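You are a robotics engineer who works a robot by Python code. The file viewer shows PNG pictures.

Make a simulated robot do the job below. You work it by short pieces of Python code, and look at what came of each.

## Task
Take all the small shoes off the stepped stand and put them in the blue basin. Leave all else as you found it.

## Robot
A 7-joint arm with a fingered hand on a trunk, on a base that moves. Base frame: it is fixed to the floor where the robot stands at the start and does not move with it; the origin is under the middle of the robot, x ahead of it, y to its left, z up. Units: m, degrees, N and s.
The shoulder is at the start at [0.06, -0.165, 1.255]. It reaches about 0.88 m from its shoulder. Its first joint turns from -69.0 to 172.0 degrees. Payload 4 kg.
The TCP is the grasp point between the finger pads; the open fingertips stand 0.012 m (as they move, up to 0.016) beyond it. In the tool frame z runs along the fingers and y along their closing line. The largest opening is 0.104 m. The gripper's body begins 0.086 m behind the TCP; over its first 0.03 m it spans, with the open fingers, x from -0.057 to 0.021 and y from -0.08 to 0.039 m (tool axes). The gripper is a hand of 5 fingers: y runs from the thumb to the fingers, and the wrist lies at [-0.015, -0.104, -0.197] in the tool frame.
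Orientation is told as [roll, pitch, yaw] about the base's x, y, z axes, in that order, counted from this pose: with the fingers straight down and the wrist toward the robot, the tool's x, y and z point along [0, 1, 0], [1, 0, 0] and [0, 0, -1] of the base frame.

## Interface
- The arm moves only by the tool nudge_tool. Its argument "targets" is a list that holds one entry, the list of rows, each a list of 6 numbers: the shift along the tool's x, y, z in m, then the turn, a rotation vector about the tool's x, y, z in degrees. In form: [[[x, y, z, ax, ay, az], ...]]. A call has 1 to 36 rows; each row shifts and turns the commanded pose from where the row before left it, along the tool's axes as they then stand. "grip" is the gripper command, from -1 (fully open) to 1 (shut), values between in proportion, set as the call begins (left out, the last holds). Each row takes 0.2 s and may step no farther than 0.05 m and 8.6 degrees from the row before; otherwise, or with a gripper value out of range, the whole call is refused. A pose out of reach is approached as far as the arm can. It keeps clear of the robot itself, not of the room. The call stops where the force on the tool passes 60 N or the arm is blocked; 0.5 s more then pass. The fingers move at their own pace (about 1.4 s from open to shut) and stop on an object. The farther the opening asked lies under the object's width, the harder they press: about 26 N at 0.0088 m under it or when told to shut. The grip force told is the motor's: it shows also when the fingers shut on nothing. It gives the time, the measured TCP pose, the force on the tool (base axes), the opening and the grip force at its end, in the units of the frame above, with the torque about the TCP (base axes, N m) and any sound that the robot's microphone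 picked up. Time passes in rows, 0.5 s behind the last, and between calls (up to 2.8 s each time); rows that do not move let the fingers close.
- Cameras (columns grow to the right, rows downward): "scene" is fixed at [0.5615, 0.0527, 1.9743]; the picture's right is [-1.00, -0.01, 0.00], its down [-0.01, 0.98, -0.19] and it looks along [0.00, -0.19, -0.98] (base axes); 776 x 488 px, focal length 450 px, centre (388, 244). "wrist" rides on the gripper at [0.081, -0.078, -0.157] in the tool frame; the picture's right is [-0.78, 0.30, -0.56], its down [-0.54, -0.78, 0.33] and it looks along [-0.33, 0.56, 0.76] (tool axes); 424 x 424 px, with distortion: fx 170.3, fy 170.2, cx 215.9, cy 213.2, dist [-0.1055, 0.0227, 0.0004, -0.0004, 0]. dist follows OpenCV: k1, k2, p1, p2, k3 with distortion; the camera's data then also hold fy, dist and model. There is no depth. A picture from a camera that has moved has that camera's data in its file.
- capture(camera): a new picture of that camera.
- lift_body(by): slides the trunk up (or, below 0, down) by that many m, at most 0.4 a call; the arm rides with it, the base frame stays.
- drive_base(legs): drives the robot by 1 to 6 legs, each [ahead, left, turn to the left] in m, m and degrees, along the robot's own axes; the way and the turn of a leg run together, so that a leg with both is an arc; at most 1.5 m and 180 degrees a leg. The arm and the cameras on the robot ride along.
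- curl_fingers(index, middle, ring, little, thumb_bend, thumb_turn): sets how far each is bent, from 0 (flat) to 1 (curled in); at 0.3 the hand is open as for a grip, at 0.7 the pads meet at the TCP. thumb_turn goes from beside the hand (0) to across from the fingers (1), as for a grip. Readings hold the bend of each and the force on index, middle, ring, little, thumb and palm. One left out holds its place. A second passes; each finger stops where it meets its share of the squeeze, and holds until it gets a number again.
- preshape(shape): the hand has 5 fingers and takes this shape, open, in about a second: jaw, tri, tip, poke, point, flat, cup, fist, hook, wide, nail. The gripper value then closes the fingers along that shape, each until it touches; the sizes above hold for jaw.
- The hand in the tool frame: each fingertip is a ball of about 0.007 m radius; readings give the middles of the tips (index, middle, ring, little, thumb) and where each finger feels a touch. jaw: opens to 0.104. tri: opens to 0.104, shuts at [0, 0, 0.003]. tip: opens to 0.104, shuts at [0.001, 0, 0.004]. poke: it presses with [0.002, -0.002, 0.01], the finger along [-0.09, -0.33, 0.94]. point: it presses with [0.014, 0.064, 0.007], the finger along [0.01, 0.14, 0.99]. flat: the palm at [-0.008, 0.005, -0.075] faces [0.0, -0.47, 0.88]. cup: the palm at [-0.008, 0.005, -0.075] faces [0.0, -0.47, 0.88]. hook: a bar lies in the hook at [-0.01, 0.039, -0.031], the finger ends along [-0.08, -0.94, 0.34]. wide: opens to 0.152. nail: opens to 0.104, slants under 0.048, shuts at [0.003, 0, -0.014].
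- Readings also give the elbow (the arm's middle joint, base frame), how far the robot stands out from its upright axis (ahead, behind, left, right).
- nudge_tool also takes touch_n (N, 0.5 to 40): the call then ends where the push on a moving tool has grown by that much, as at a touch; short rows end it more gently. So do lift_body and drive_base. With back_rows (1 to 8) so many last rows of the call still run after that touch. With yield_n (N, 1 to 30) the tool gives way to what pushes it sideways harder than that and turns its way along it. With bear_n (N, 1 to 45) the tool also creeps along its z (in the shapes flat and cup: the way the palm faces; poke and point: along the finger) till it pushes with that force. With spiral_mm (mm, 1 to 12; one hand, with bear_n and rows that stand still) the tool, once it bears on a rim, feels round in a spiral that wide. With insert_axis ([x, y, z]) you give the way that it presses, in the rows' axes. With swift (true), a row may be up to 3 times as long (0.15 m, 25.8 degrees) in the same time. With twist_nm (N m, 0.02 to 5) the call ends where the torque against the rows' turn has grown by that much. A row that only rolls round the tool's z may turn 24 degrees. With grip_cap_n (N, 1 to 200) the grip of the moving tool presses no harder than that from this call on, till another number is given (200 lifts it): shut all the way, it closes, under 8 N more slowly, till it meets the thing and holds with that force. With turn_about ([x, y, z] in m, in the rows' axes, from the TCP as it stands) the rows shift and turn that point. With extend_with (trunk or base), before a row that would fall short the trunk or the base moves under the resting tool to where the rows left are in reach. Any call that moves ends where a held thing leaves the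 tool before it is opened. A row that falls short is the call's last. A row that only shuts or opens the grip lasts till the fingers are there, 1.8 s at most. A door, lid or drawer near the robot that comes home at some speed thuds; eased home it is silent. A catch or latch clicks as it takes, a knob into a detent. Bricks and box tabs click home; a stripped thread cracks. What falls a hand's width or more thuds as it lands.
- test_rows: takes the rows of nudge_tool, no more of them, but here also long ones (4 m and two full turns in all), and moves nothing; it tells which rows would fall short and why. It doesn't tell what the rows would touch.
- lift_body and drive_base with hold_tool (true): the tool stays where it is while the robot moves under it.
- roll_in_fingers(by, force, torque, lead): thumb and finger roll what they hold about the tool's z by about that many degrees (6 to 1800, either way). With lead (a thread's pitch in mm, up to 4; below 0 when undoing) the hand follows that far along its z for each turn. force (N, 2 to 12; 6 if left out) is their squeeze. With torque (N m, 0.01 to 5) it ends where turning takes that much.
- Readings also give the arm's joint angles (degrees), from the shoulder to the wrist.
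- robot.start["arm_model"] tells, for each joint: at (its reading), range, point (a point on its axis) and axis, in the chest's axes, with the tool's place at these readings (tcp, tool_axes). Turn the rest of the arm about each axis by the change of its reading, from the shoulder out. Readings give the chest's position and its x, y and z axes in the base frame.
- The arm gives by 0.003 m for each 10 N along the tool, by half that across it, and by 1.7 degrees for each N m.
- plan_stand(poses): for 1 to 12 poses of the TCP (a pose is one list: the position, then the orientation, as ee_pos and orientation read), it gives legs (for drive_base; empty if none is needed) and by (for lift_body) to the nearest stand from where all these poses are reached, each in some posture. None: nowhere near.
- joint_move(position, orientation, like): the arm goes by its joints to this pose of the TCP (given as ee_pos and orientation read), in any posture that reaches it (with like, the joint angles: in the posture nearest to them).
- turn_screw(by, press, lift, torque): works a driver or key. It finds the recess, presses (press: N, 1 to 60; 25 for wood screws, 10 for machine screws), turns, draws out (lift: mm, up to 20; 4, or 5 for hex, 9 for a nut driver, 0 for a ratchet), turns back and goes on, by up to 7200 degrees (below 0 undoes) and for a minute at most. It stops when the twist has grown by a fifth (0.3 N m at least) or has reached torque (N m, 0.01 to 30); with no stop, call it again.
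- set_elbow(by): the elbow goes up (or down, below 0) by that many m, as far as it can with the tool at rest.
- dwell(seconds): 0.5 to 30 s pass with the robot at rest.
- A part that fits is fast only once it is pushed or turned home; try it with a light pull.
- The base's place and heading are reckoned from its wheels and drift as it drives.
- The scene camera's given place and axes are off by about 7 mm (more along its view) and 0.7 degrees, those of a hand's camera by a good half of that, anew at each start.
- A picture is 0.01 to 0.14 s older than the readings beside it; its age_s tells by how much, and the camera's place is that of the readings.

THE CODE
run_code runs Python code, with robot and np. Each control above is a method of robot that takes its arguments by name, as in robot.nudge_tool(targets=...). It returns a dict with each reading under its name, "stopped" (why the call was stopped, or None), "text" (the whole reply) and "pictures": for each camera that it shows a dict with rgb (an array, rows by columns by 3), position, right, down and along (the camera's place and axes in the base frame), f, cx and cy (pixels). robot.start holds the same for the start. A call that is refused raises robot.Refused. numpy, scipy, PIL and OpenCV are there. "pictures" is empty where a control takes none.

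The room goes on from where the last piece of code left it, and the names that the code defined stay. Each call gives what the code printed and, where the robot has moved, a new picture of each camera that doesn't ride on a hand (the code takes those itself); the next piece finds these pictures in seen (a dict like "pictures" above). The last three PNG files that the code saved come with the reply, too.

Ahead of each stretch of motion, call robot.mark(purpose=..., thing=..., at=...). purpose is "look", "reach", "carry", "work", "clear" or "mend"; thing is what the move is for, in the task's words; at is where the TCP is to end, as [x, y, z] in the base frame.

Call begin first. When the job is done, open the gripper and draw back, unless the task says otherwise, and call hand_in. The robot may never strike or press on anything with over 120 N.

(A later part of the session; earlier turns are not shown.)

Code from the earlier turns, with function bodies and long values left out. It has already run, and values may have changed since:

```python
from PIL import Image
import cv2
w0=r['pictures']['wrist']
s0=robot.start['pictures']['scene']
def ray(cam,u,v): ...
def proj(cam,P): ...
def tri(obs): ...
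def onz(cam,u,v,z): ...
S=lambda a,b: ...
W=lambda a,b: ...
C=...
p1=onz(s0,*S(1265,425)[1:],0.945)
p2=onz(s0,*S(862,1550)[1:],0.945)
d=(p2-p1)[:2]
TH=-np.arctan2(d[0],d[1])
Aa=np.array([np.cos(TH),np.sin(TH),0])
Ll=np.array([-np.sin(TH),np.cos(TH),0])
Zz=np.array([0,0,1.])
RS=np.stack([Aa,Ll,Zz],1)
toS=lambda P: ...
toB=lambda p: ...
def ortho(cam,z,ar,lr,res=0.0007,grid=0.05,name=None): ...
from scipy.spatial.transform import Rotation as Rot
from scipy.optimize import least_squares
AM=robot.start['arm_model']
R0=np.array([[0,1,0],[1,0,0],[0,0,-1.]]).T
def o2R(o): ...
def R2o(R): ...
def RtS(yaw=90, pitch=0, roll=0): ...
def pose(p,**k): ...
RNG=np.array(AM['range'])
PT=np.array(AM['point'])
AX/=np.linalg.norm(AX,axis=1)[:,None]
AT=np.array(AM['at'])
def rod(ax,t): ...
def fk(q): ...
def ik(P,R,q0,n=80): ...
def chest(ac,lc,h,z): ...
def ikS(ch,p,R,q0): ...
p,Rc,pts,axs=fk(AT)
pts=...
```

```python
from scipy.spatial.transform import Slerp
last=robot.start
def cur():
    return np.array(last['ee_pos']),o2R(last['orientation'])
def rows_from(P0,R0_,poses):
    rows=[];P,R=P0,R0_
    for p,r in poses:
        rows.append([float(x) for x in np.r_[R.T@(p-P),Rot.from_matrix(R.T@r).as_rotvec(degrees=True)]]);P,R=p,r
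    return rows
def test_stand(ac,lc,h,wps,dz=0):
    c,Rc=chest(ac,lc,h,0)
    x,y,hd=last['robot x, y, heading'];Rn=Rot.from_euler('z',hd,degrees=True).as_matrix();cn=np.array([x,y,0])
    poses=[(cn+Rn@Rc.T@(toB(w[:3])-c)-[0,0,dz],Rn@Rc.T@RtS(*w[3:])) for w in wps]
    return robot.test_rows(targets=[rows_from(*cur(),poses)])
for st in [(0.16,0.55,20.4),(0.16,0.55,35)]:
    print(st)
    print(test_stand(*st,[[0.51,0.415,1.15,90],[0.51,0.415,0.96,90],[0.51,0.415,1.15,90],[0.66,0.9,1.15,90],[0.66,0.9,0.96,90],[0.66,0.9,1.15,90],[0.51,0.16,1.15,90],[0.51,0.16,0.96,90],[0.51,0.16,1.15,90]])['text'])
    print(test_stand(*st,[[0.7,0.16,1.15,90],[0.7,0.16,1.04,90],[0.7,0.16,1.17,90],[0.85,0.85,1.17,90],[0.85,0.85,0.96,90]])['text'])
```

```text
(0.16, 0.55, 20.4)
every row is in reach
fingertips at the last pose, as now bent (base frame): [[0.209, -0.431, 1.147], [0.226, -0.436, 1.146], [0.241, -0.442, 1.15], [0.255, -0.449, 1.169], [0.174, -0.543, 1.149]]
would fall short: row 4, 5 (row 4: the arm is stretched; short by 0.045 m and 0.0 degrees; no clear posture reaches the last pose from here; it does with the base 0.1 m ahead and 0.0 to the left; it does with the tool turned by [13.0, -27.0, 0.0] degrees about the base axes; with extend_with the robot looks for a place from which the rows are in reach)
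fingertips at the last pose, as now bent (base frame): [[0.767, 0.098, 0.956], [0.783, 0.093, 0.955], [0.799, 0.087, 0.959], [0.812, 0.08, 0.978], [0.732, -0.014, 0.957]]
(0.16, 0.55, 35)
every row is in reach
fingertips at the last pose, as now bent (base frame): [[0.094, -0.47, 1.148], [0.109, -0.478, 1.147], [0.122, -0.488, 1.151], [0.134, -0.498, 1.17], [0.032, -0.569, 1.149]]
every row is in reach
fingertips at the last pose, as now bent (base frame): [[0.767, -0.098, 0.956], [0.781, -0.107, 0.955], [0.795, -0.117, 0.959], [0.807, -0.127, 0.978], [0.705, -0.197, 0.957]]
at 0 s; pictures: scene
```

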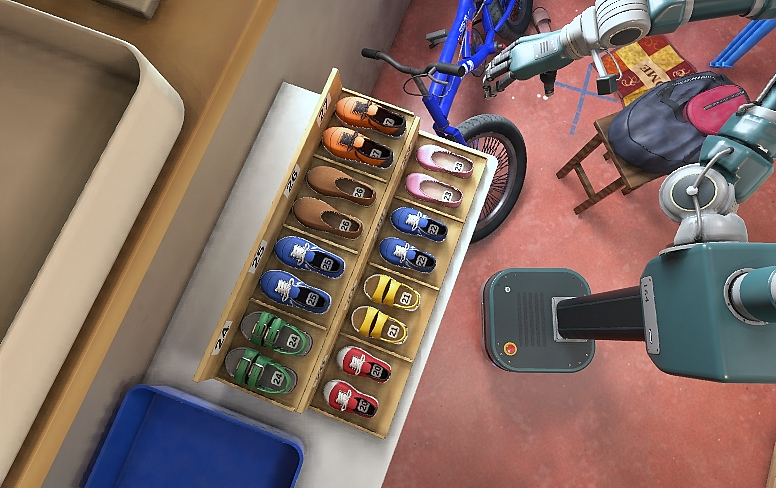

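```python
def G(w): return float(np.clip(1-2*w/0.104,-1,1))
def smooth(poses,vmax=0.046,acc=0.016,rad=0.06,wrot=0.32,vend=0.0,v0=0.0):
    # poses: list of (P,R[,blend radius]) incl. start; returns sampled poses, corners rounded
    Rr=poses[0][1]
    X=[np.r_[p[0],wrot*Rot.from_matrix(Rr.T@p[1]).as_rotvec()] for p in poses]
    pts=[X[0]]
    for i in range(1,len(X)-1):
        a,b,c=X[i-1],X[i],X[i+1];r=poses[i][2] if len(poses[i])>2 else rad
        d1=np.linalg.norm(b-a);d2=np.linalg.norm(c-b)
        if d1<1e-6 or d2<1e-6: pts.append(b);continue
        s=b+(a-b)/d1*min(r,d1*(0.5 if i>1 else 0.9));e=b+(c-b)/d2*min(r,d2*(0.5 if i<len(X)-2 else 0.9))
        for t in np.linspace(0,1,15): pts.append((1-t)**2*s+2*t*(1-t)*b+t*t*e)
    pts.append(X[-1]);pts=np.array(pts)
    D=np.diff(pts,axis=0);seg=np.maximum(np.linalg.norm(D[:,:3],axis=1),np.linalg.norm(D[:,3:],axis=1))+1e-9
    s=np.r_[0,np.cumsum(seg)];L=s[-1]
    n=1
    while True:
        k=np.arange(1,n+1);v=np.minimum(vmax,np.minimum(v0+acc*k,vend+acc*(n+1-k)))
        if v.sum()>=L: break
        n+=1
    ss=np.cumsum(v)*L/v.sum()
    out=np.stack([np.interp(ss,s,pts[:,j]) for j in range(6)],1)
    return [(o[:3],Rr@Rot.from_rotvec(o[3:]/wrot).as_matrix()) for o in out]
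# true stand frame <-> odometry frame: P_odo = OR@P_true + Ot
OR=np.eye(3);Ot=np.zeros(3)
def wp(w):
    r=(OR@toB(w[:3])+Ot,OR@RtS(*w[3:6]))
    return r+(w[6],) if len(w)>6 else r
def here():
    P,R=cur();return toS(OR.T@(P-Ot)),Rot.from_matrix(RS.T@OR.T@R@R0.T).as_euler('zyx',degrees=True)
def rep(r):
    p,o=here()
    print('t',r['t'],'stop',r['stopped'],'| S',p,o.round(1),'| F',r['wrist_force'],'T',r['wrist_torque'],'w',r['grip_width'],'gf',r['grasp_force'],'ff',r['finger forces'],'| q',r['joint angles'],'elb',toS(r['elbow']).round(2))
    known=set(robot.start.keys())
    ex={k:v for k,v in r.items() if k not in known}
    if ex: print('   extra',ex)
    for ln in r['text'].split('\n'):
        if ln.split(':')[0] not in known and ln.split(':')[0] not in ex: print('   >',ln)
def go(wps,grip=None,pre=0,post=0,sm={},test=True,**kw):
    global last
    P,R=cur()
    rows=[[0.]*6]*pre+rows_from(P,R,smooth([(P,R)]+[wp(w) for w in wps],**sm))+[[0.]*6]*post
    if test:
        t=robot.test_rows(targets=[rows])['text']
        if not t.startswith('every row'): raise RuntimeError(t)
    if grip is not None: kw['grip']=grip
    last=robot.nudge_tool(targets=[rows],**kw);rep(last);return last
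shots=[]
def shot(name=None,scale=3):
    c=robot.capture(camera='wrist')['pictures']['wrist']
    c['ee']=cur();c['tips']=np.array(last['fingertips']);c['base']=last['robot x, y, heading']
    shots.append(c)
    if name: Image.fromarray(c['rgb']).resize((424*scale,424*scale),Image.BICUBIC).save(name)
    return c
w0['ee']=cur();w0['tips']=np.array(last['fingertips']);w0['base']=last['robot x, y, heading'];shots.append(w0)
tgt=toS([0.235,-0.31,1.17])
robot.mark(purpose='reach',thing='left red shoe (size 20)',at=[0.235,-0.31,1.17])
go([[*tgt,75.4,0,0]],grip=G(0.07))
print(last['fingertips'])
w1=shot('w1.png')
```

```text
t 2.9 stop None | S [ 0.3266 -0.2077  1.1684] [75.5 -0.1 -0.1] | F [0.7, -1.1, 0.6] T [-0.02, 0.0, -0.01] w 0.0707 gf 0.0 ff [0.0, 0.1, 0.0, 0.0, 0.0, 0.1] | q [74.4, 128.2, -56.6, 135.4, 137.6, -70.9, -46.4] elb [ 0.03 -0.46  1.32]
   extra {"joints allow a turn about the tool's z of": [30.0, -80.0]}
[[0.0056, 0.0417, 0.0043], [-0.0107, 0.0424, 0.0044], [-0.027, 0.0419, -0.0002], [-0.042, 0.0447, -0.0128], [0.0, -0.0434, 0.0031]]
at 3 s; pictures: scene, w1.png
```

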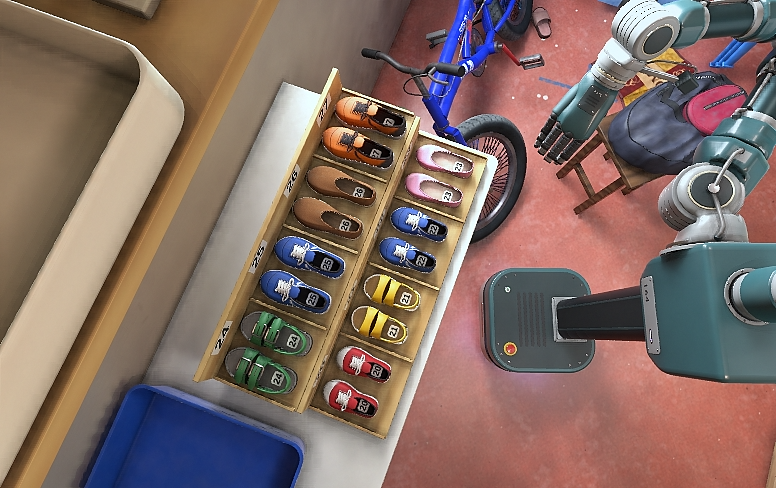

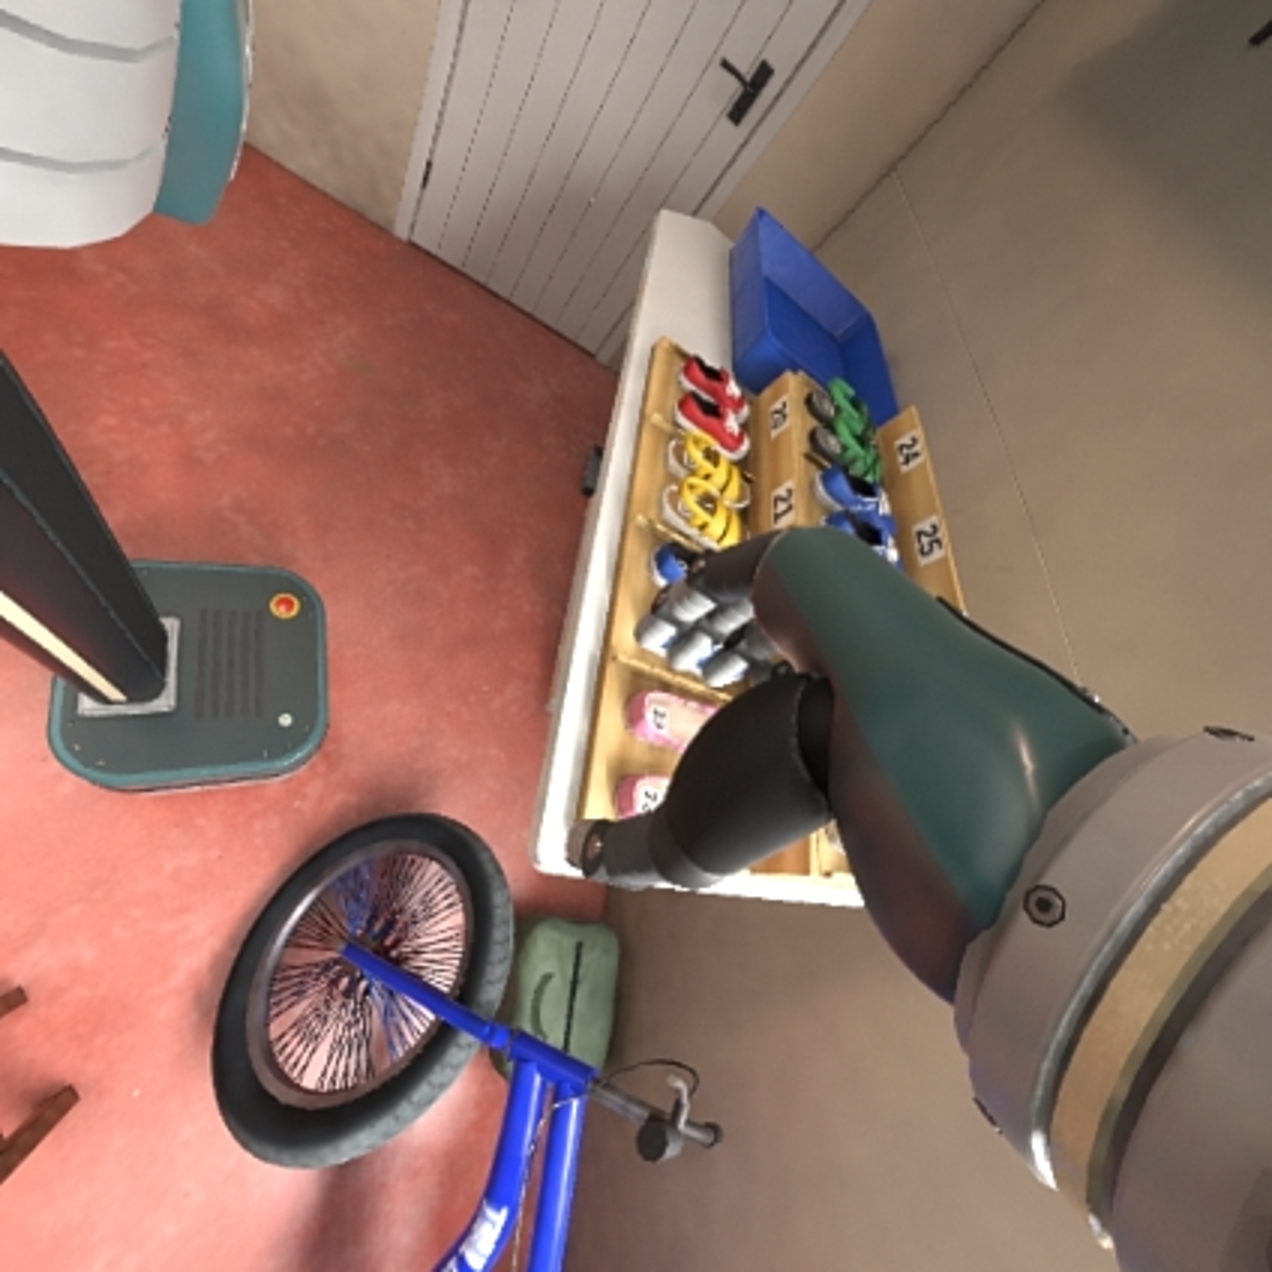

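```python
W1=lambda a,b:(w1,a/3-.5,b/3-.5)
for n,(a,b),z in [('black',(592,470),0.03),('black',(592,470),0.3),('rimNL',(760,208),1.04),('rimFL',(870,312),1.04),('rimNR',(768,335),1.04),('tableNL',(660,210),0.92),('door',(400,237),0),('wallfloor',(607,900),0),('botNL',(730,252),0.92),('botNR',(735,365),0.92),('wheel',(420,815),0.3),('wheel',(300,850),0.3)]:
    print(n,toS(onz(*W1(a,b),z)))
Image.fromarray(w1['rgb']).crop((180,55,330,205)).resize((1350,1350),Image.BICUBIC).save('w1c.png')
_=ortho(w1,1.04,(0.35,1.1),(0.2,1.3),res=0.001,name='o1.png')
```

```text
black [0.7045 1.0944 0.03  ]
black [0.6053 0.8117 0.3   ]
rimNL [0.5482 0.8799 1.04  ]
rimFL [0.8782 0.8912 1.04  ]
rimNR [0.5466 0.4472 1.04  ]
tableNL [0.401  0.8904 0.92  ]
door [-0.2096  1.754   0.    ]
wallfloor [ 0.9899 -0.2847  0.    ]
botNL [0.5783 0.9585 0.92  ]
botNR [0.5919 0.5597 0.92  ]
wheel [ 0.4053 -0.1735  0.3   ]
wheel [ 0.2313 -0.2633  0.3   ]
at 3 s; pictures: w1c.png, o1.png
```

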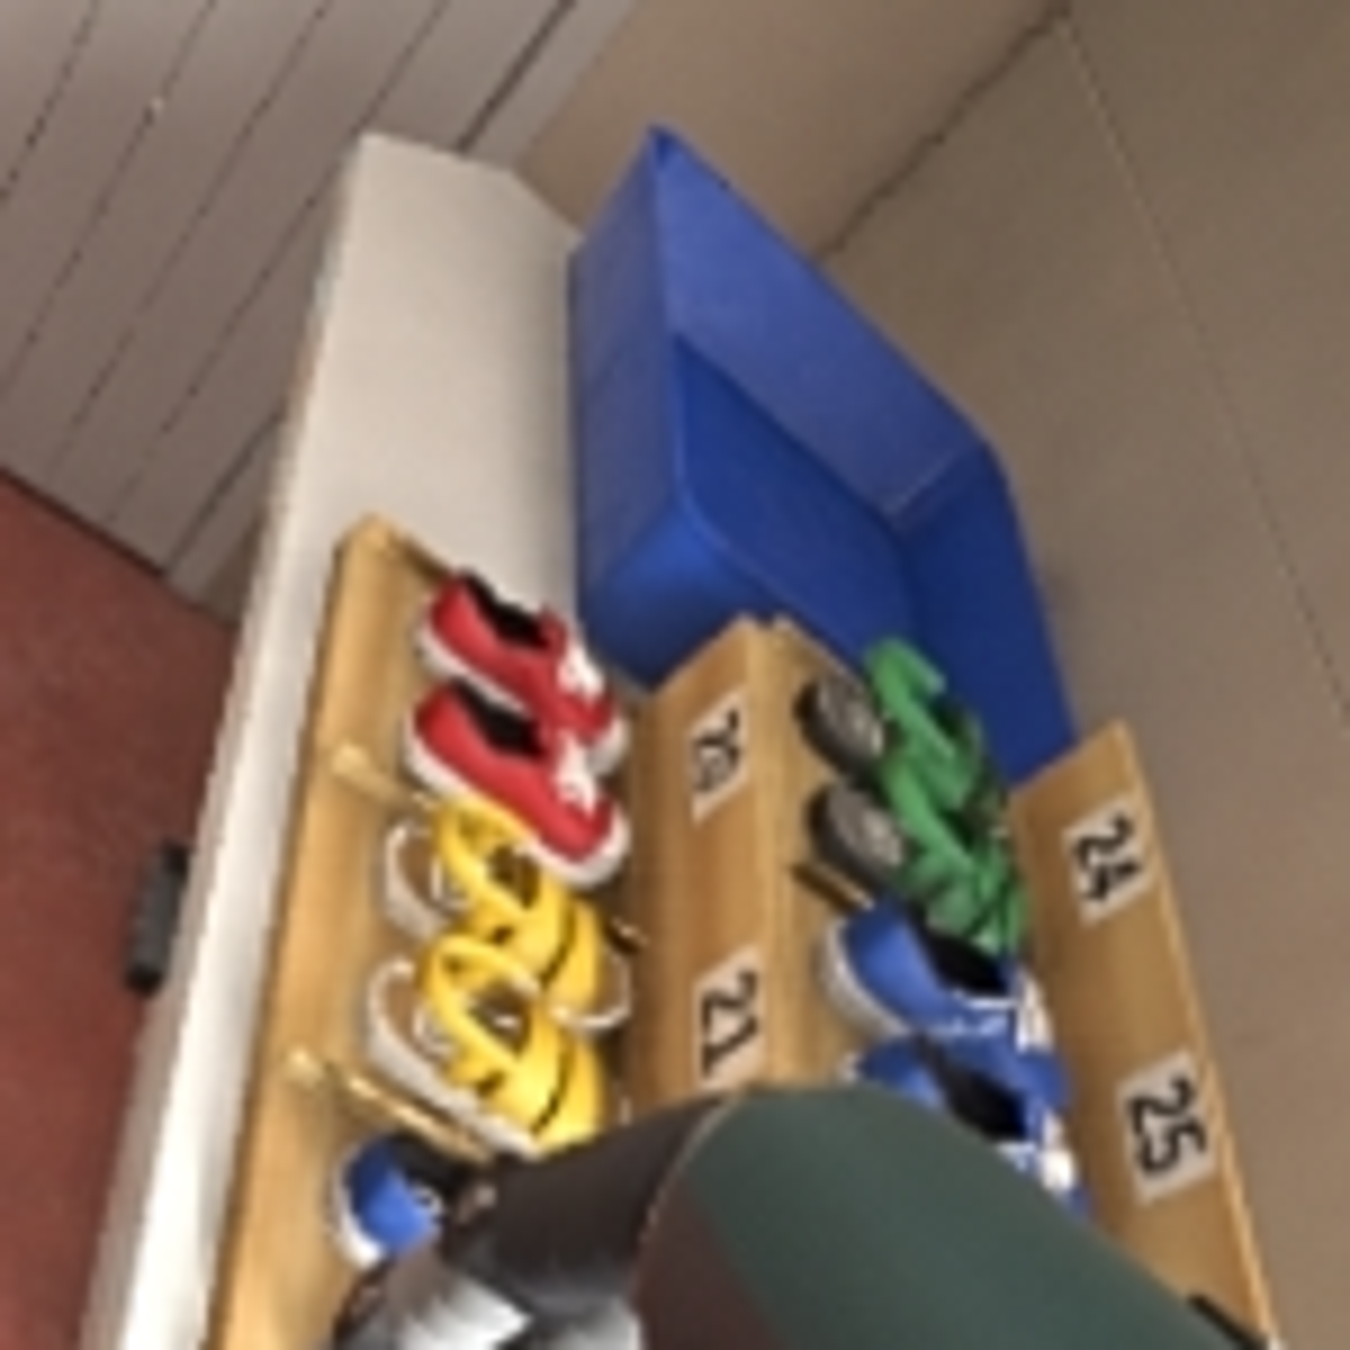

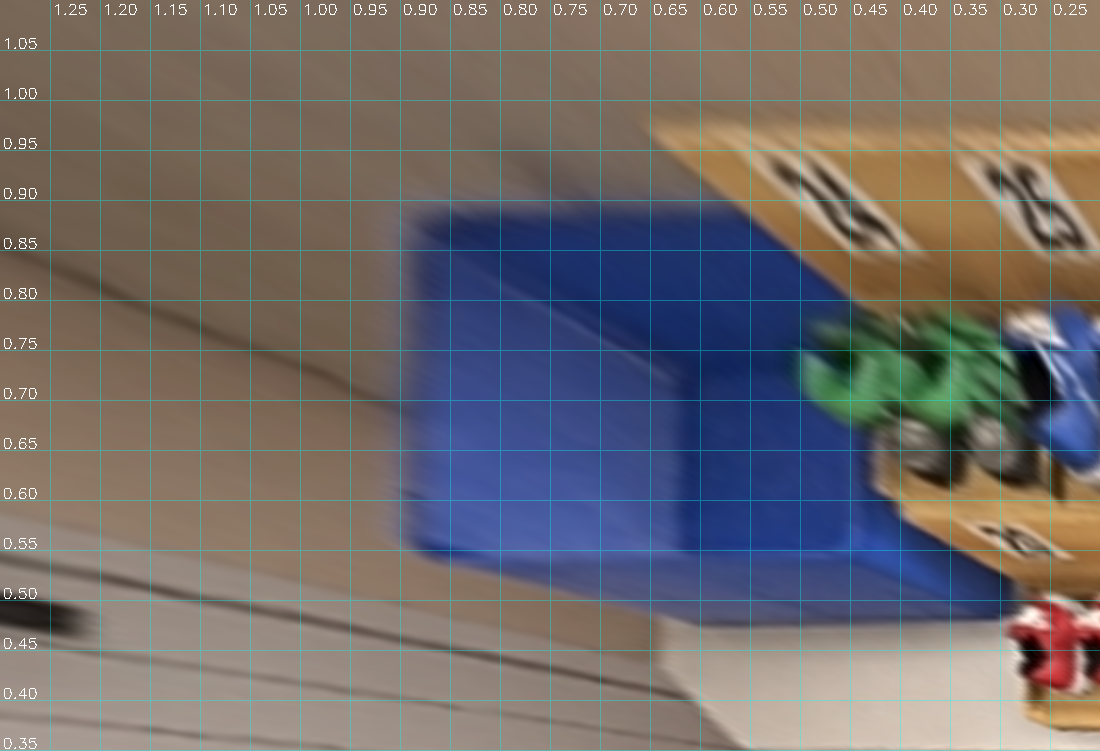

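```python
def chain(pairs,zc=1.14):
    out=[]
    for p,q in pairs:
        out+=[[p[0],p[1],zc,90],[*p,90],[p[0],p[1],zc,90],[q[0],q[1],zc,90],[*q,90],[q[0],q[1],zc,90]]
    return out
for st in [(0.205,0.345,30),(0.19,0.33,40)]:
    print(st)
    for pr in [((0.5,-0.18,0.955),(0.65,0.6,0.95)),((0.7,-0.185,1.045),(0.84,0.68,0.955)),((0.7,0.067,1.045),(0.67,0.82,0.955)),((0.51,0.068,0.96),(0.65,0.6,1.0))]:
        print(pr,test_stand(*st,chain([pr]))['text'].split('\n')[0])
for st in [(0.19,0.6,30),(0.19,0.6,20),(0.18,0.58,40)]:
    print(st)
    for pr in [((0.51,0.16,0.955),(0.65,0.95,0.95)),((0.7,0.16,1.045),(0.845,0.95,0.955)),((0.51,0.415,0.96),(0.67,0.75,1.0))]:
        print(pr,test_stand(*st,chain([pr]))['text'].split('\n')[0])
```

```text
(0.205, 0.345, 30)
((0.5, -0.18, 0.955), (0.65, 0.6, 0.95)) every row is in reach
((0.7, -0.185, 1.045), (0.84, 0.68, 0.955)) every row is in reach
((0.7, 0.067, 1.045), (0.67, 0.82, 0.955)) every row is in reach
((0.51, 0.068, 0.96), (0.65, 0.6, 1.0)) every row is in reach
(0.19, 0.33, 40)
((0.5, -0.18, 0.955), (0.65, 0.6, 0.95)) would fall short: row 1, 2, 3, 4 (row 1: joint 2, 6 at its end (1 is at the shoulder); short by 0.155 m and 2.0 degrees; another posture of the arm reaches the last pose; with extend_with the robot looks for a place from which the rows are in reach)
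((0.7, -0.185, 1.045), (0.84, 0.68, 0.955)) every row is in reach
((0.7, 0.067, 1.045), (0.67, 0.82, 0.955)) every row is in reach
((0.51, 0.068, 0.96), (0.65, 0.6, 1.0)) would fall short: row 2, 3 (row 2: joint 2, 6 at its end (1 is at the shoulder); short by 0.171 m and 0.0 degrees; another posture of the arm reaches the last pose; with extend_with the robot looks for a place from which the rows are in reach)
(0.19, 0.6, 30)
((0.51, 0.16, 0.955), (0.65, 0.95, 0.95)) every row is in reach
((0.7, 0.16, 1.045), (0.845, 0.95, 0.955)) every row is in reach
((0.51, 0.415, 0.96), (0.67, 0.75, 1.0)) every row is in reach
(0.19, 0.6, 20)
((0.51, 0.16, 0.955), (0.65, 0.95, 0.95)) every row is in reach
((0.7, 0.16, 1.045), (0.845, 0.95, 0.955)) would fall short: row 4, 5, 6 (row 4: joint 4 at its end (1 is at the shoulder); short by 0.032 m and 0.0 degrees; no clear posture reaches the last pose from here; it does with the base 0.1 m ahead and 0.0 to the left; it does with the tool turned by [13.0, -27.0, 0.0] degrees about the base axes; with extend_with the robot looks for a place from which the rows are in reach)
((0.51, 0.415, 0.96), (0.67, 0.75, 1.0)) every row is in reach
(0.18, 0.58, 40)
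((0.51, 0.16, 0.955), (0.65, 0.95, 0.95)) would fall short: row 1, 2, 3, 4 (row 1: joint 2, 6 at its end (1 is at the shoulder); short by 0.05 m and 1.0 degrees; another posture of the arm reaches the last pose; with extend_with the robot looks for a place from which the rows are in reach)
((0.7, 0.16, 1.045), (0.845, 0.95, 0.955)) every row is in reach
((0.51, 0.415, 0.96), (0.67, 0.75, 1.0)) would fall short: row 2, 3 (row 2: joint 2 at its end (1 is at the shoulder); short by 0.117 m and 0.0 degrees; another posture of the arm reaches the last pose; with extend_with the robot looks for a place from which the rows are in reach)
at 3 s; pictures: scene
```

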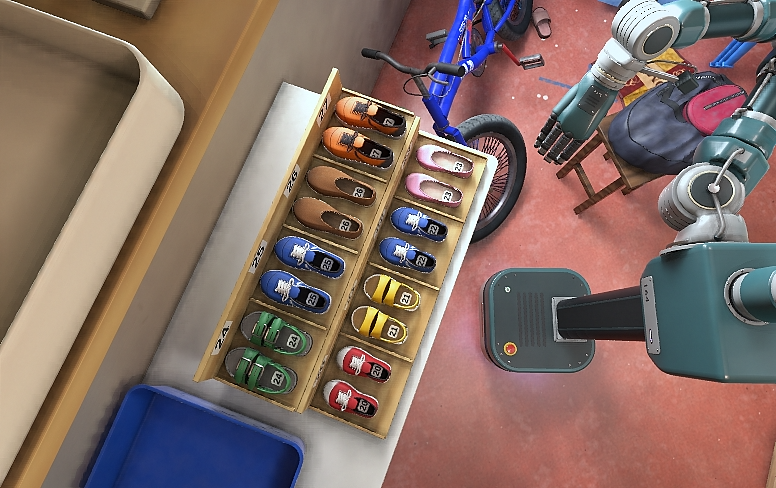

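```python
def leg_to(ac,lc,h):
    x,y,hd=last['robot x, y, heading']
    T=OR@toB([ac,lc,0])+Ot;H=h+np.degrees(TH)+np.degrees(np.arctan2(OR[1,0],OR[0,0]))
    dth=np.radians(H-hd)
    d=Rot.from_euler('z',-hd-np.degrees(dth)/2,degrees=True).apply(T-[x,y,0])
    k=1 if abs(dth)<1e-6 else (dth/2)/np.sin(dth/2)
    return [float(d[0]*k),float(d[1]*k),float(np.degrees(dth))]
lg=leg_to(0.2,0.345,29);print(lg)
robot.mark(purpose='reach',thing='small shoes on the stepped stand',at=[float(x) for x in toB([0.56,0.19,1.168])])
last=robot.drive_base(legs=[lg]);rep(last);print(last['robot x, y, heading'],toS([*last['robot x, y, heading'][:2],0]))
w2=shot('w2.png')
```

```text
[0.3251616208297827, 0.23221605140957022, 8.400082207554394]
t 5.9 stop None | S [0.5595 0.1997 1.1686] [84.1 -0.1 -0.2] | F [0.6, 0.1, 0.2] T [0.02, 0.04, 0.01] w 0.0707 gf 0.0 ff [0.0, 0.0, 0.0, 0.1, 0.0, 0.0] | q [74.4, 128.2, -56.6, 135.5, 137.6, -70.8, -46.4] elb [ 0.31 -0.09  1.32]
[0.3167, 0.2594, 8.6] [0.2064 0.3535 0.    ]
at 6 s; pictures: scene, w2.png
```

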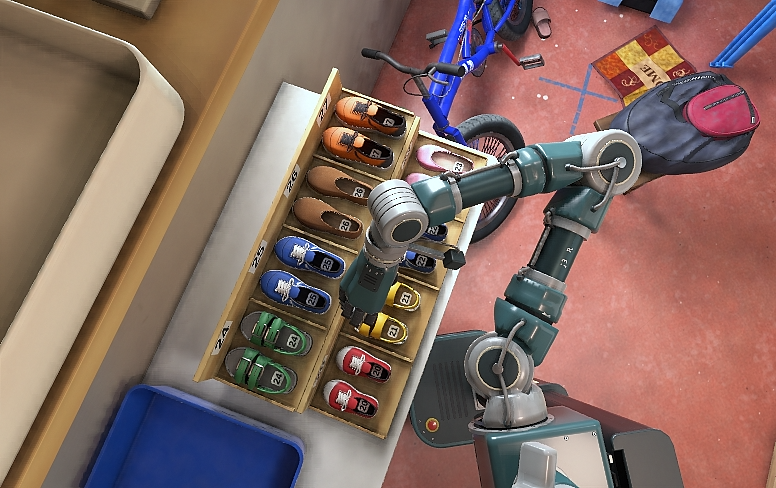

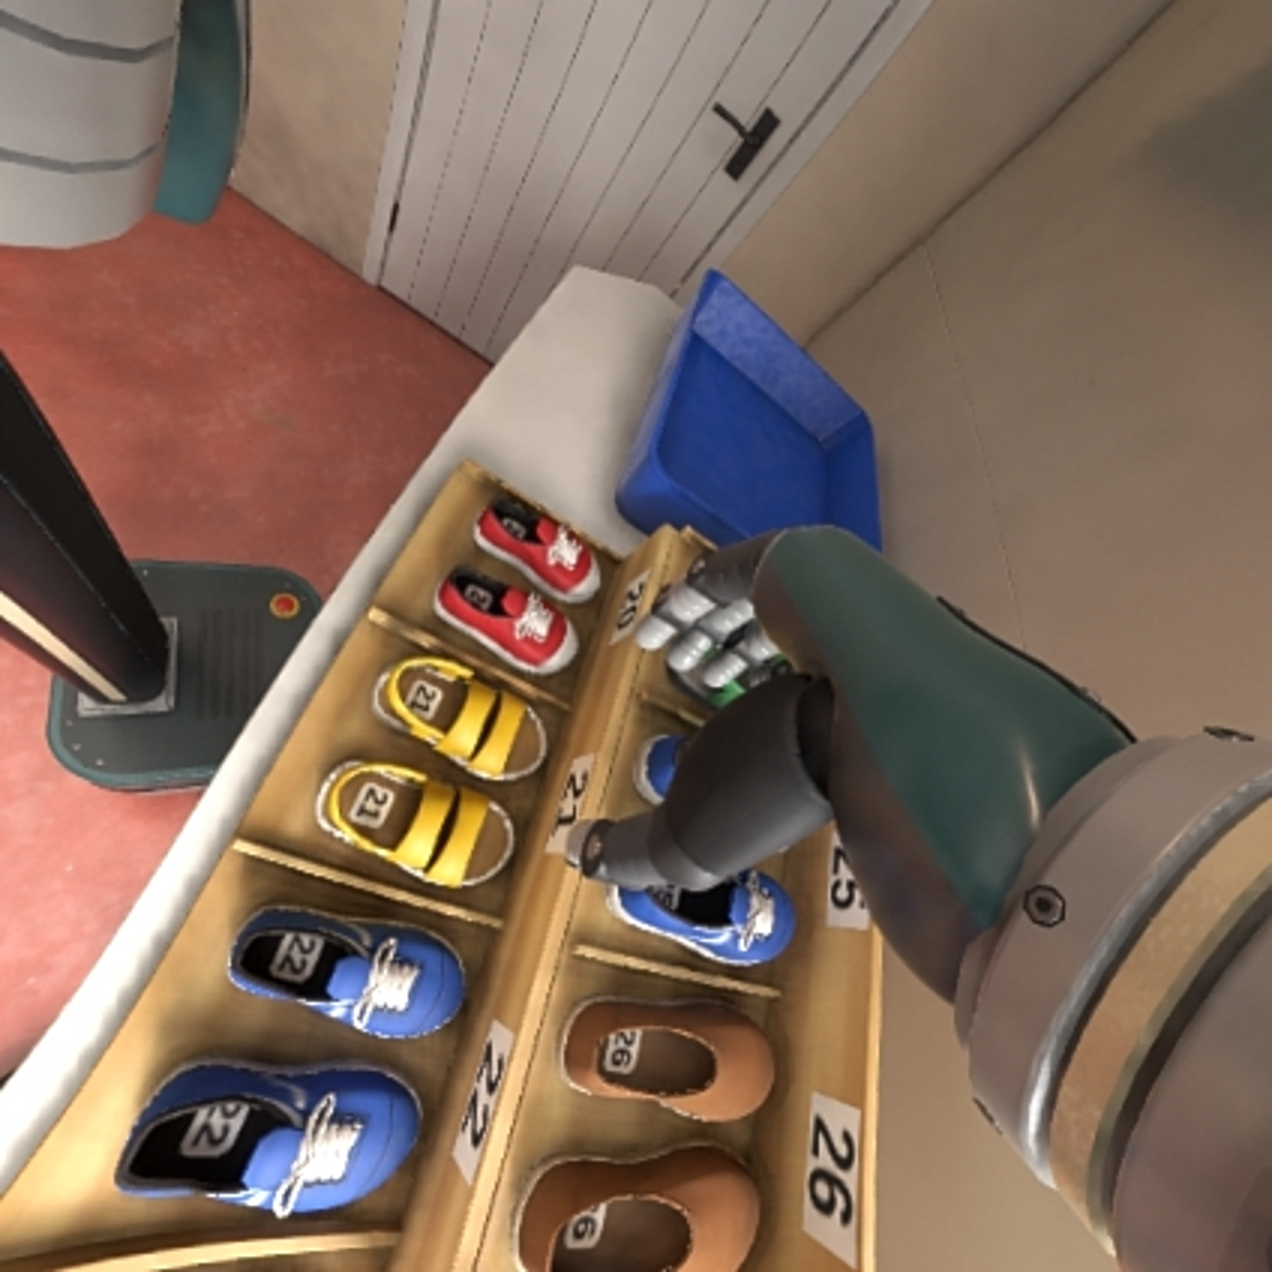

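```python
robot.mark(purpose='reach',thing='left pink shoe (size 23)',at=[float(x) for x in toB([0.50,-0.10,0.96])])
go([[0.50,-0.095,1.13,90,0,0,0.08],[0.50,-0.10,1.045,90,0,0]],grip=G(0.066))
print(last['fingertips'])
w3=shot('w3.png',4)
```

```text
t 8.4 stop None | S [ 0.5006 -0.102   1.0458] [90.   0.2  0.2] | F [-0.1, -0.1, -0.6] T [-0.04, 0.0, 0.0] w 0.0666 gf 0.1 ff [0.0, 0.0, 0.1, 0.0, 0.0, 0.0] | q [90.7, 143.0, -91.9, 95.1, 124.5, -100.1, -106.0] elb [ 0.22 -0.08  1.25]
   extra {"joints allow a turn about the tool's z of": [10.0, -80.0]}
[[0.0065, 0.0407, 0.0037], [-0.0102, 0.0403, 0.0041], [-0.0274, 0.0411, 0.0], [-0.042, 0.0417, -0.0123], [0.0006, -0.041, 0.004]]
at 8 s; pictures: scene, w3.png
```

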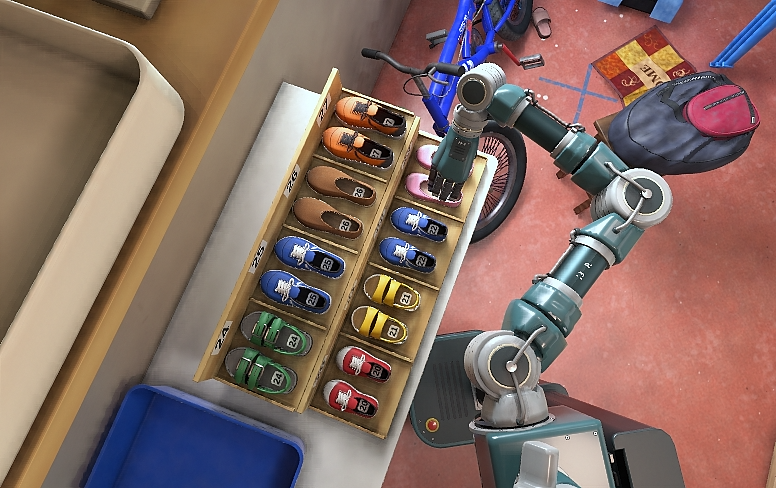

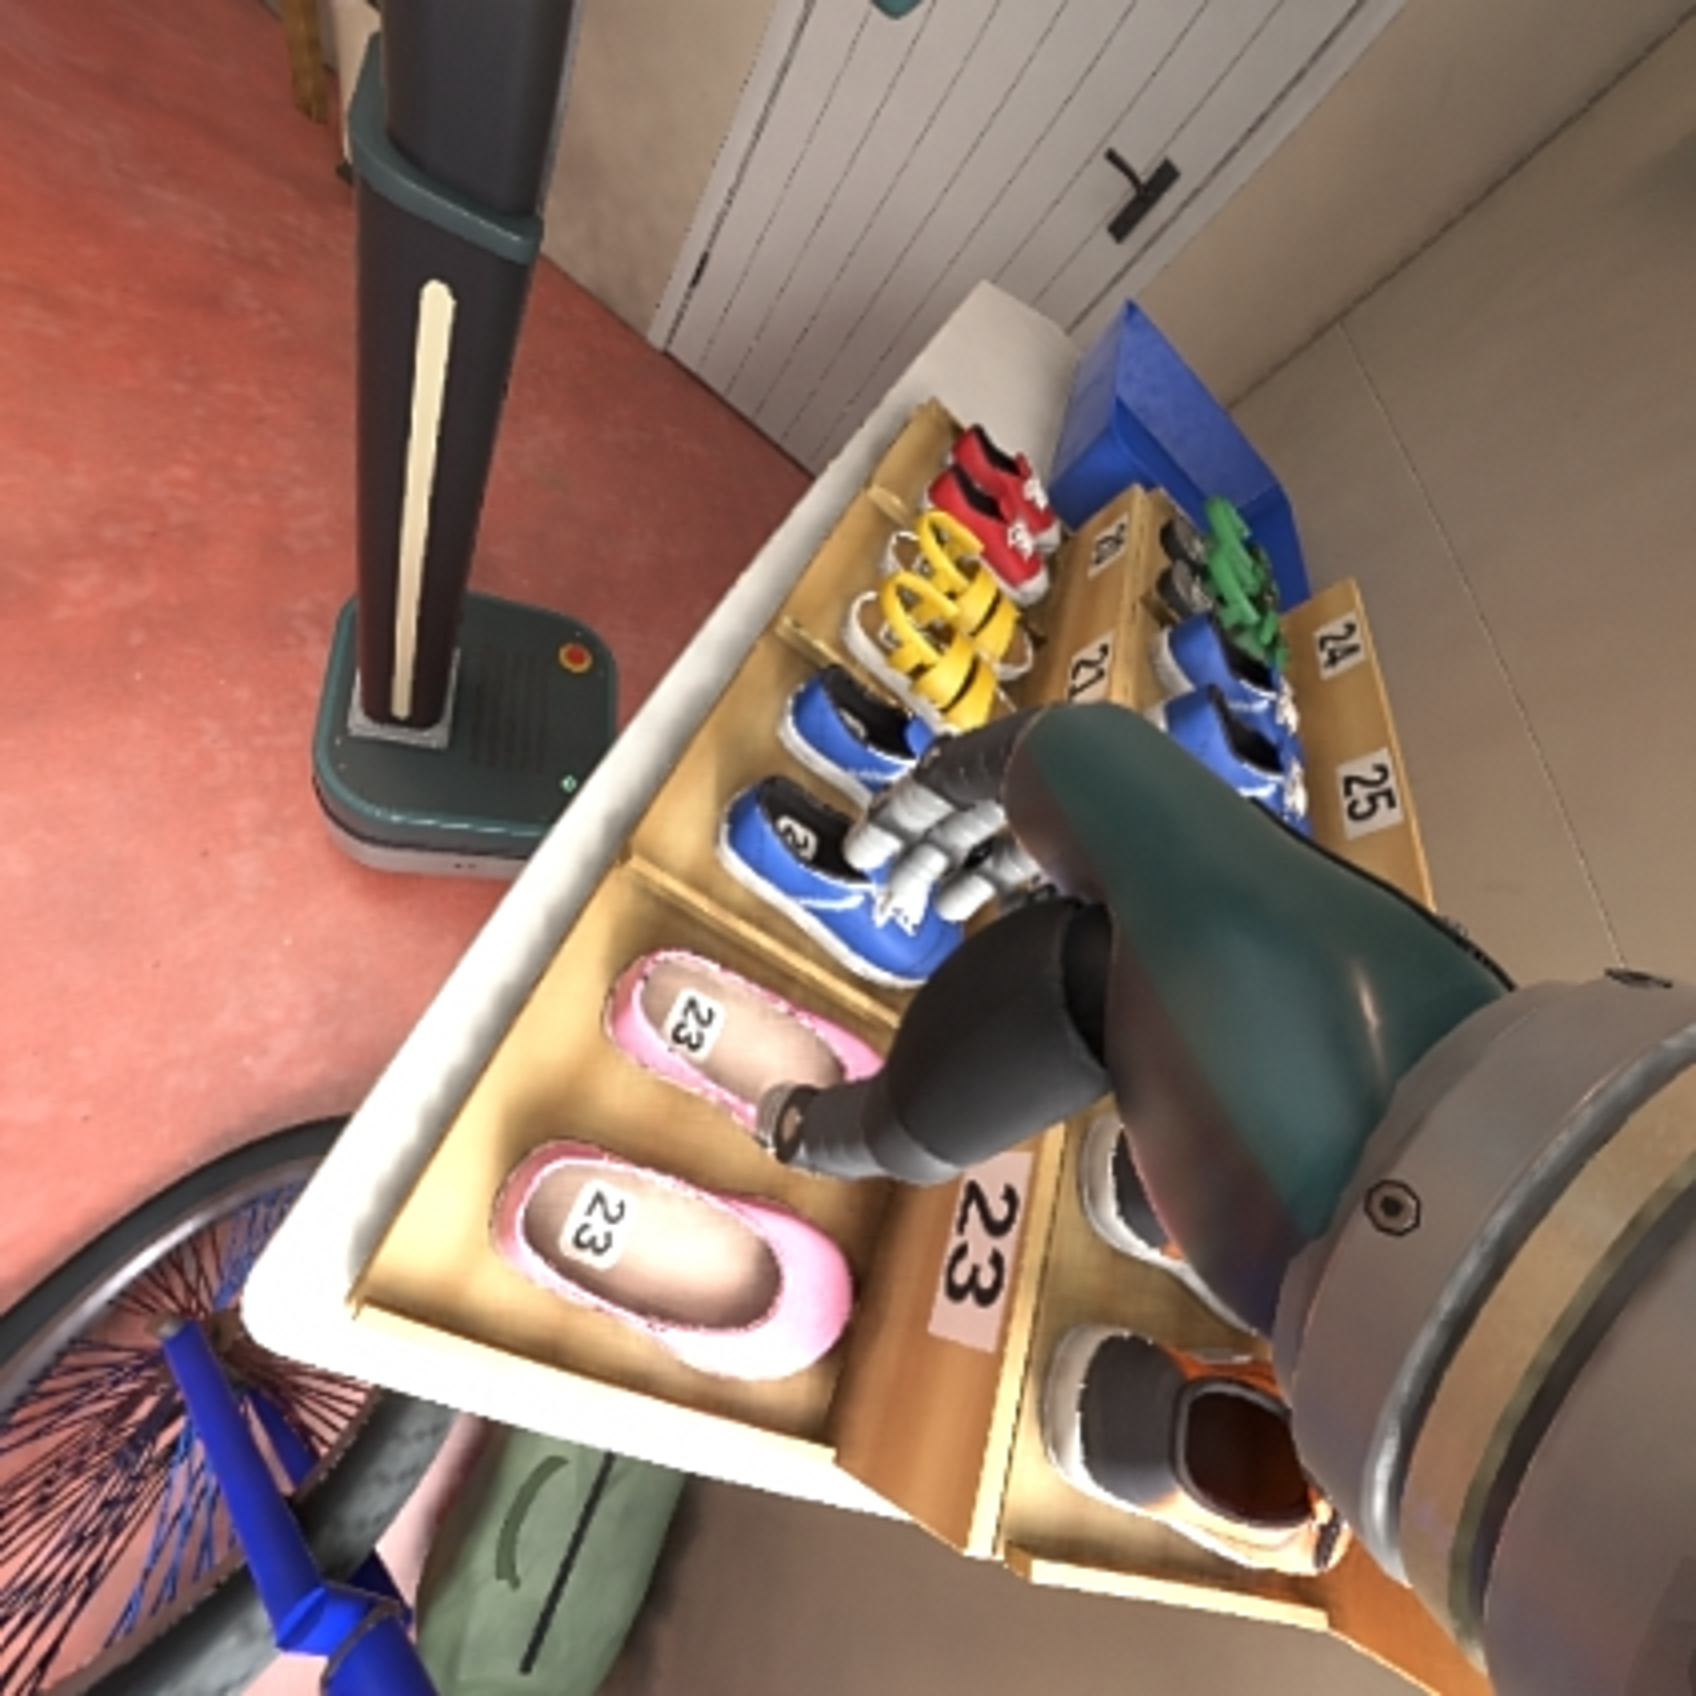

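```python
OBS={}
def add(i,scale,d):
    for k,(a,b) in d.items():
        OBS.setdefault(k,{})[i]=((170+a/4-.5,50+b/4-.5) if i=='s' else (a/scale-.5,b/scale-.5))
add('s',4,{'23R':(1153,467),'23L':(1110,585),'22R':(1052,718),'22L':(1005,843),'21R':(943,997),'21L':(893,1128),'20R':(828,1283),'20L':(773,1420),'26L':(702,703),'L24':(208,1152),'L25':(352,827),'L26':(490,525),'L27':(617,237),'d1':(1172,688),'d2':(1075,955),'d3':(968,1243),'fl':(862,1550),'fr':(1265,425),'bl':(112,1325),'br':(668,75),'u1':(865,527),'u2':(750,810)})
add(0,3,{'r21':(287,190),'r22':(414,350),'r23':(545,514),'L25':(498,108),'L26':(608,250),'L27':(720,394),'23R':(437,657),'23L':(372,574),'d1':(265,556),'d2':(112,364),'u1':(508,402),'u2':(377,237),'br':(793,455),'fr':(419,748)})
add(1,3,{'L24':(908,452),'L25':(930,543),'r20':(780,415),'r21':(783,508),'fl':(665,338),'bl':(913,406),'d1':(615,658),'d2':(641,519),'d3':(655,414),'23L':(657,715),'h1':(733,124),'h2':(768,62),'dc':(408,241)})
add(2,3,{'22L':(298,956),'22R':(217,1128),'21L':(425,697),'21R':(374,803),'20L':(515,527),'20R':(478,597),'26L':(620,1052),'d2':(236,846),'d3':(372,612),'fl':(468,463),'u2':(578,950),'L26':(833,1178),'r22':(483,1102),'r21':(572,803),'h1':(733,178),'h2':(773,110),'dc':(378,287)})
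add(3,4,{'23L':(697,1023),'23R':(598,1224),'d1':(628,862),'d2':(785,622),'d3':(870,490),'fl':(932,400),'fr':(360,1305),'r23':(985,1248),'r20':(1108,549),'L24':(1338,648),'L25':(1370,793),'bl':(1350,580),'h1':(1115,240),'h2':(1172,162),'dc':(665,352)})
grp={0:0,1:0,2:1,3:1}   # which stand each shot belongs to
def camR(c): return np.stack([c['right'],c['down'],c['along']],1)
def adj(c,x,T=None):
    R=camR(c);P=c['position']+R@x[:3];R=R@Rot.from_rotvec(x[3:6]).as_matrix()
    if T is not None:   # odometry -> map
        Q=Rot.from_rotvec([0,0,T[2]]).as_matrix();c0=toB([0.6,0.2,0]);P=Q@(P-c0)+c0+[T[0],T[1],0];R=Q@R
    o=dict(c);o.update(position=P,right=R[:,0],down=R[:,1],along=R[:,2]);return o
TIPOBS=[]
def BA(ref=1,verbose=True):
    keys=[k for k in OBS if len(OBS[k])>1];ids=sorted({i for k in keys for i in OBS[k] if i!='s'});gs=sorted(set(grp[i] for i in ids)-{ref})
    get=lambda i:s0 if i=='s' else shots[i]
    X0=np.array([tri([(get(i),*uv) for i,uv in OBS[k].items()])[0] for k in keys])
    n0=12+3*len(gs)+6*len(ids)
    def cams(x):
        T={g:x[12+3*j:15+3*j] for j,g in enumerate(gs)};T[ref]=None
        Cc={'s':adj(s0,x[:6],T[0])}
        for j,i in enumerate(ids): Cc[i]=adj(shots[i],x[6:12]+x[12+3*len(gs)+6*j:][:6],T[grp[i]])
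        return Cc
    sig=np.r_[[.005,.005,.01]+[.008]*3,[.003]*3+[.005]*3,[.01,.01,.01]*len(gs),([.0006]*3+[.002]*3)*len(ids)]
    def f(x):
        Cc=cams(x);X=x[n0:].reshape(-1,3);r=[x[:n0]/sig]
        for i,c in Cc.items():
            js=[j for j,k in enumerate(keys) if i in OBS[k]]
            r.append(((proj(c,X[js])-np.array([OBS[keys[j]][i] for j in js]))/0.6).ravel())
        for i,pt,uv,s in TIPOBS:
            c=shots[i];r.append((proj(adj(c,x[6:12]),c['ee'][0]+c['ee'][1]@pt)[0]-uv)/s)
        return np.concatenate(r)
    sol=least_squares(f,np.r_[np.zeros(n0),X0.ravel()],loss='soft_l1',x_scale=0.005)
    x=sol.x;X=x[n0:].reshape(-1,3);Cc=cams(x)
    cov=np.linalg.inv(sol.jac.T@sol.jac);sd=np.sqrt(np.diag(cov))
    print('scene',x[:3],np.degrees(x[3:6]),'\nwrist',x[6:9],np.degrees(x[9:12]),'sd',sd[6:9],'\nT',x[12:12+3*len(gs)])
    if verbose:
      for j,k in enumerate(keys): print(k,toS(X[j]),'sd',sd[n0+3*j:][:3].round(4),{i:float(np.linalg.norm(proj(Cc[i],X[j])[0]-uv).round(1)) for i,uv in OBS[k].items()})
    return x,Cc,dict(zip(keys,X))
xba,CC,PTS=BA()
def drawtips(c,x,name,box=(170,160,300,310),s=10):
    im=np.array(Image.fromarray(c['rgb']).crop(box).resize(((box[2]-box[0])*s,(box[3]-box[1])*s),Image.BICUBIC))
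    for cam,col in((c,(255,0,0)),(adj(c,x),(0,255,0))):
        for t in c['tips']:
            P=c['ee'][0]+c['ee'][1]@t;u,v=proj(cam,P)[0];rr=0.007/np.linalg.norm(P-cam['position'])*170*s
            cv2.circle(im,(int((u+.5-box[0])*s),int((v+.5-box[1])*s)),int(rr),col,1)
    Image.fromarray(im).save(name)
drawtips(w3,xba[6:12],'tips.png')
```

```text
scene [ 0.0013 -0.0022 -0.0026] [-0.1464 -0.4757  0.0537] 
wrist [0.0008 0.0009 0.0007] [-0.0387  0.2325 -0.4601] sd [0.0026 0.0022 0.0027] 
T [0.0016 0.0038 0.0012]
23R [ 0.4968 -0.1801  0.927 ] sd [0.0024 0.0022 0.0052] {'s': 0.1, 0: 0.6, 3: 0.4}
23L [ 0.4968 -0.0986  0.9297] sd [0.0025 0.0022 0.0046] {'s': 0.3, 0: 0.2, 1: 1.1, 3: 0.9}
22R [ 0.501  -0.0047  0.9471] sd [0.0025 0.0049 0.0139] {'s': 0.0, 2: 0.0}
22L [0.5011 0.0741 0.941 ] sd [0.0024 0.0041 0.0221] {'s': 0.2, 2: 0.1}
21R [0.5039 0.1697 0.9366] sd [0.0026 0.0025 0.0107] {'s': 0.1, 2: 0.1}
21L [0.504  0.2494 0.9409] sd [0.0027 0.0028 0.0077] {'s': 0.2, 2: 0.1}
20R [0.5068 0.341  0.9466] sd [0.0031 0.0034 0.0073] {'s': 0.6, 2: 0.6}
20L [0.5083 0.4181 0.9522] sd [0.0036 0.0039 0.0077] {'s': 0.8, 2: 1.0}
26L [0.6836 0.0717 1.0178] sd [0.0029 0.0028 0.0055] {'s': 0.5, 2: 0.3}
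L24 [0.816  0.3803 1.0749] sd [0.0035 0.0031 0.0043] {'s': 0.0, 1: 0.3, 3: 0.2}
L25 [0.8151 0.2065 1.0772] sd [0.0031 0.0026 0.0038] {'s': 0.1, 0: 0.2, 1: 1.0, 3: 0.0}
L26 [0.8123 0.0322 1.0768] sd [0.003  0.0026 0.0038] {'s': 0.8, 0: 0.4, 2: 0.7}
L27 [ 0.8126 -0.1406  1.0762] sd [0.003  0.0028 0.0041] {'s': 0.1, 0: 0.1}
d1 [ 0.4408 -0.0522  0.9287] sd [0.0024 0.0024 0.0043] {'s': 0.3, 0: 1.2, 1: 0.6, 3: 0.2}
d2 [0.442  0.1196 0.9346] sd [0.0024 0.0024 0.0037] {'s': 0.5, 0: 0.1, 1: 0.6, 2: 0.2, 3: 0.2}
d3 [0.442  0.294  0.9326] sd [0.0027 0.0029 0.0045] {'s': 0.2, 1: 0.9, 2: 0.2, 3: 1.0}
fl [0.4408 0.4662 0.9365] sd [0.0032 0.0037 0.0045] {'s': 0.4, 1: 0.0, 2: 0.8, 3: 0.3}
fr [ 0.4398 -0.226   0.9312] sd [0.0023 0.0024 0.0066] {'s': 1.1, 0: 0.2, 3: 0.3}
bl [0.8167 0.466  1.0978] sd [0.0038 0.0034 0.0045] {'s': 0.1, 1: 0.5, 3: 0.2}
br [ 0.816  -0.2291  1.0969] sd [0.0031 0.003  0.0041] {'s': 0.1, 0: 0.1}
u1 [ 0.6364 -0.0534  1.0195] sd [0.0027 0.0024 0.0041] {'s': 0.4, 0: 0.5}
u2 [0.6372 0.1195 1.0198] sd [0.0025 0.0023 0.0038] {'s': 0.4, 0: 0.3, 2: 0.4}
r21 [0.6202 0.2077 0.9881] sd [0.0029 0.0026 0.0042] {0: 0.3, 1: 0.7, 2: 0.0}
r22 [0.6185 0.0319 0.9914] sd [0.0025 0.0023 0.0039] {0: 0.2, 2: 0.1}
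r23 [ 0.6084 -0.1441  1.0032] sd [0.0143 0.0029 0.0156] {0: 0.1, 3: 0.1}
r20 [0.6273 0.3987 0.9815] sd [0.0121 0.0127 0.0078] {1: 0.3, 3: 0.2}
h1 [0.5594 1.7031 0.9425] sd [0.0237 0.0496 0.013 ] {1: 0.1, 2: 0.1, 3: 0.1}
h2 [0.5441 1.6951 1.0945] sd [0.0223 0.0478 0.0091] {1: 0.1, 2: 0.0, 3: 0.1}
dc [-0.1658  1.6943  0.0305] sd [0.0097 0.047  0.0329] {1: 0.1, 2: 0.1, 3: 0.2}
at 8 s; pictures: tips.png
```

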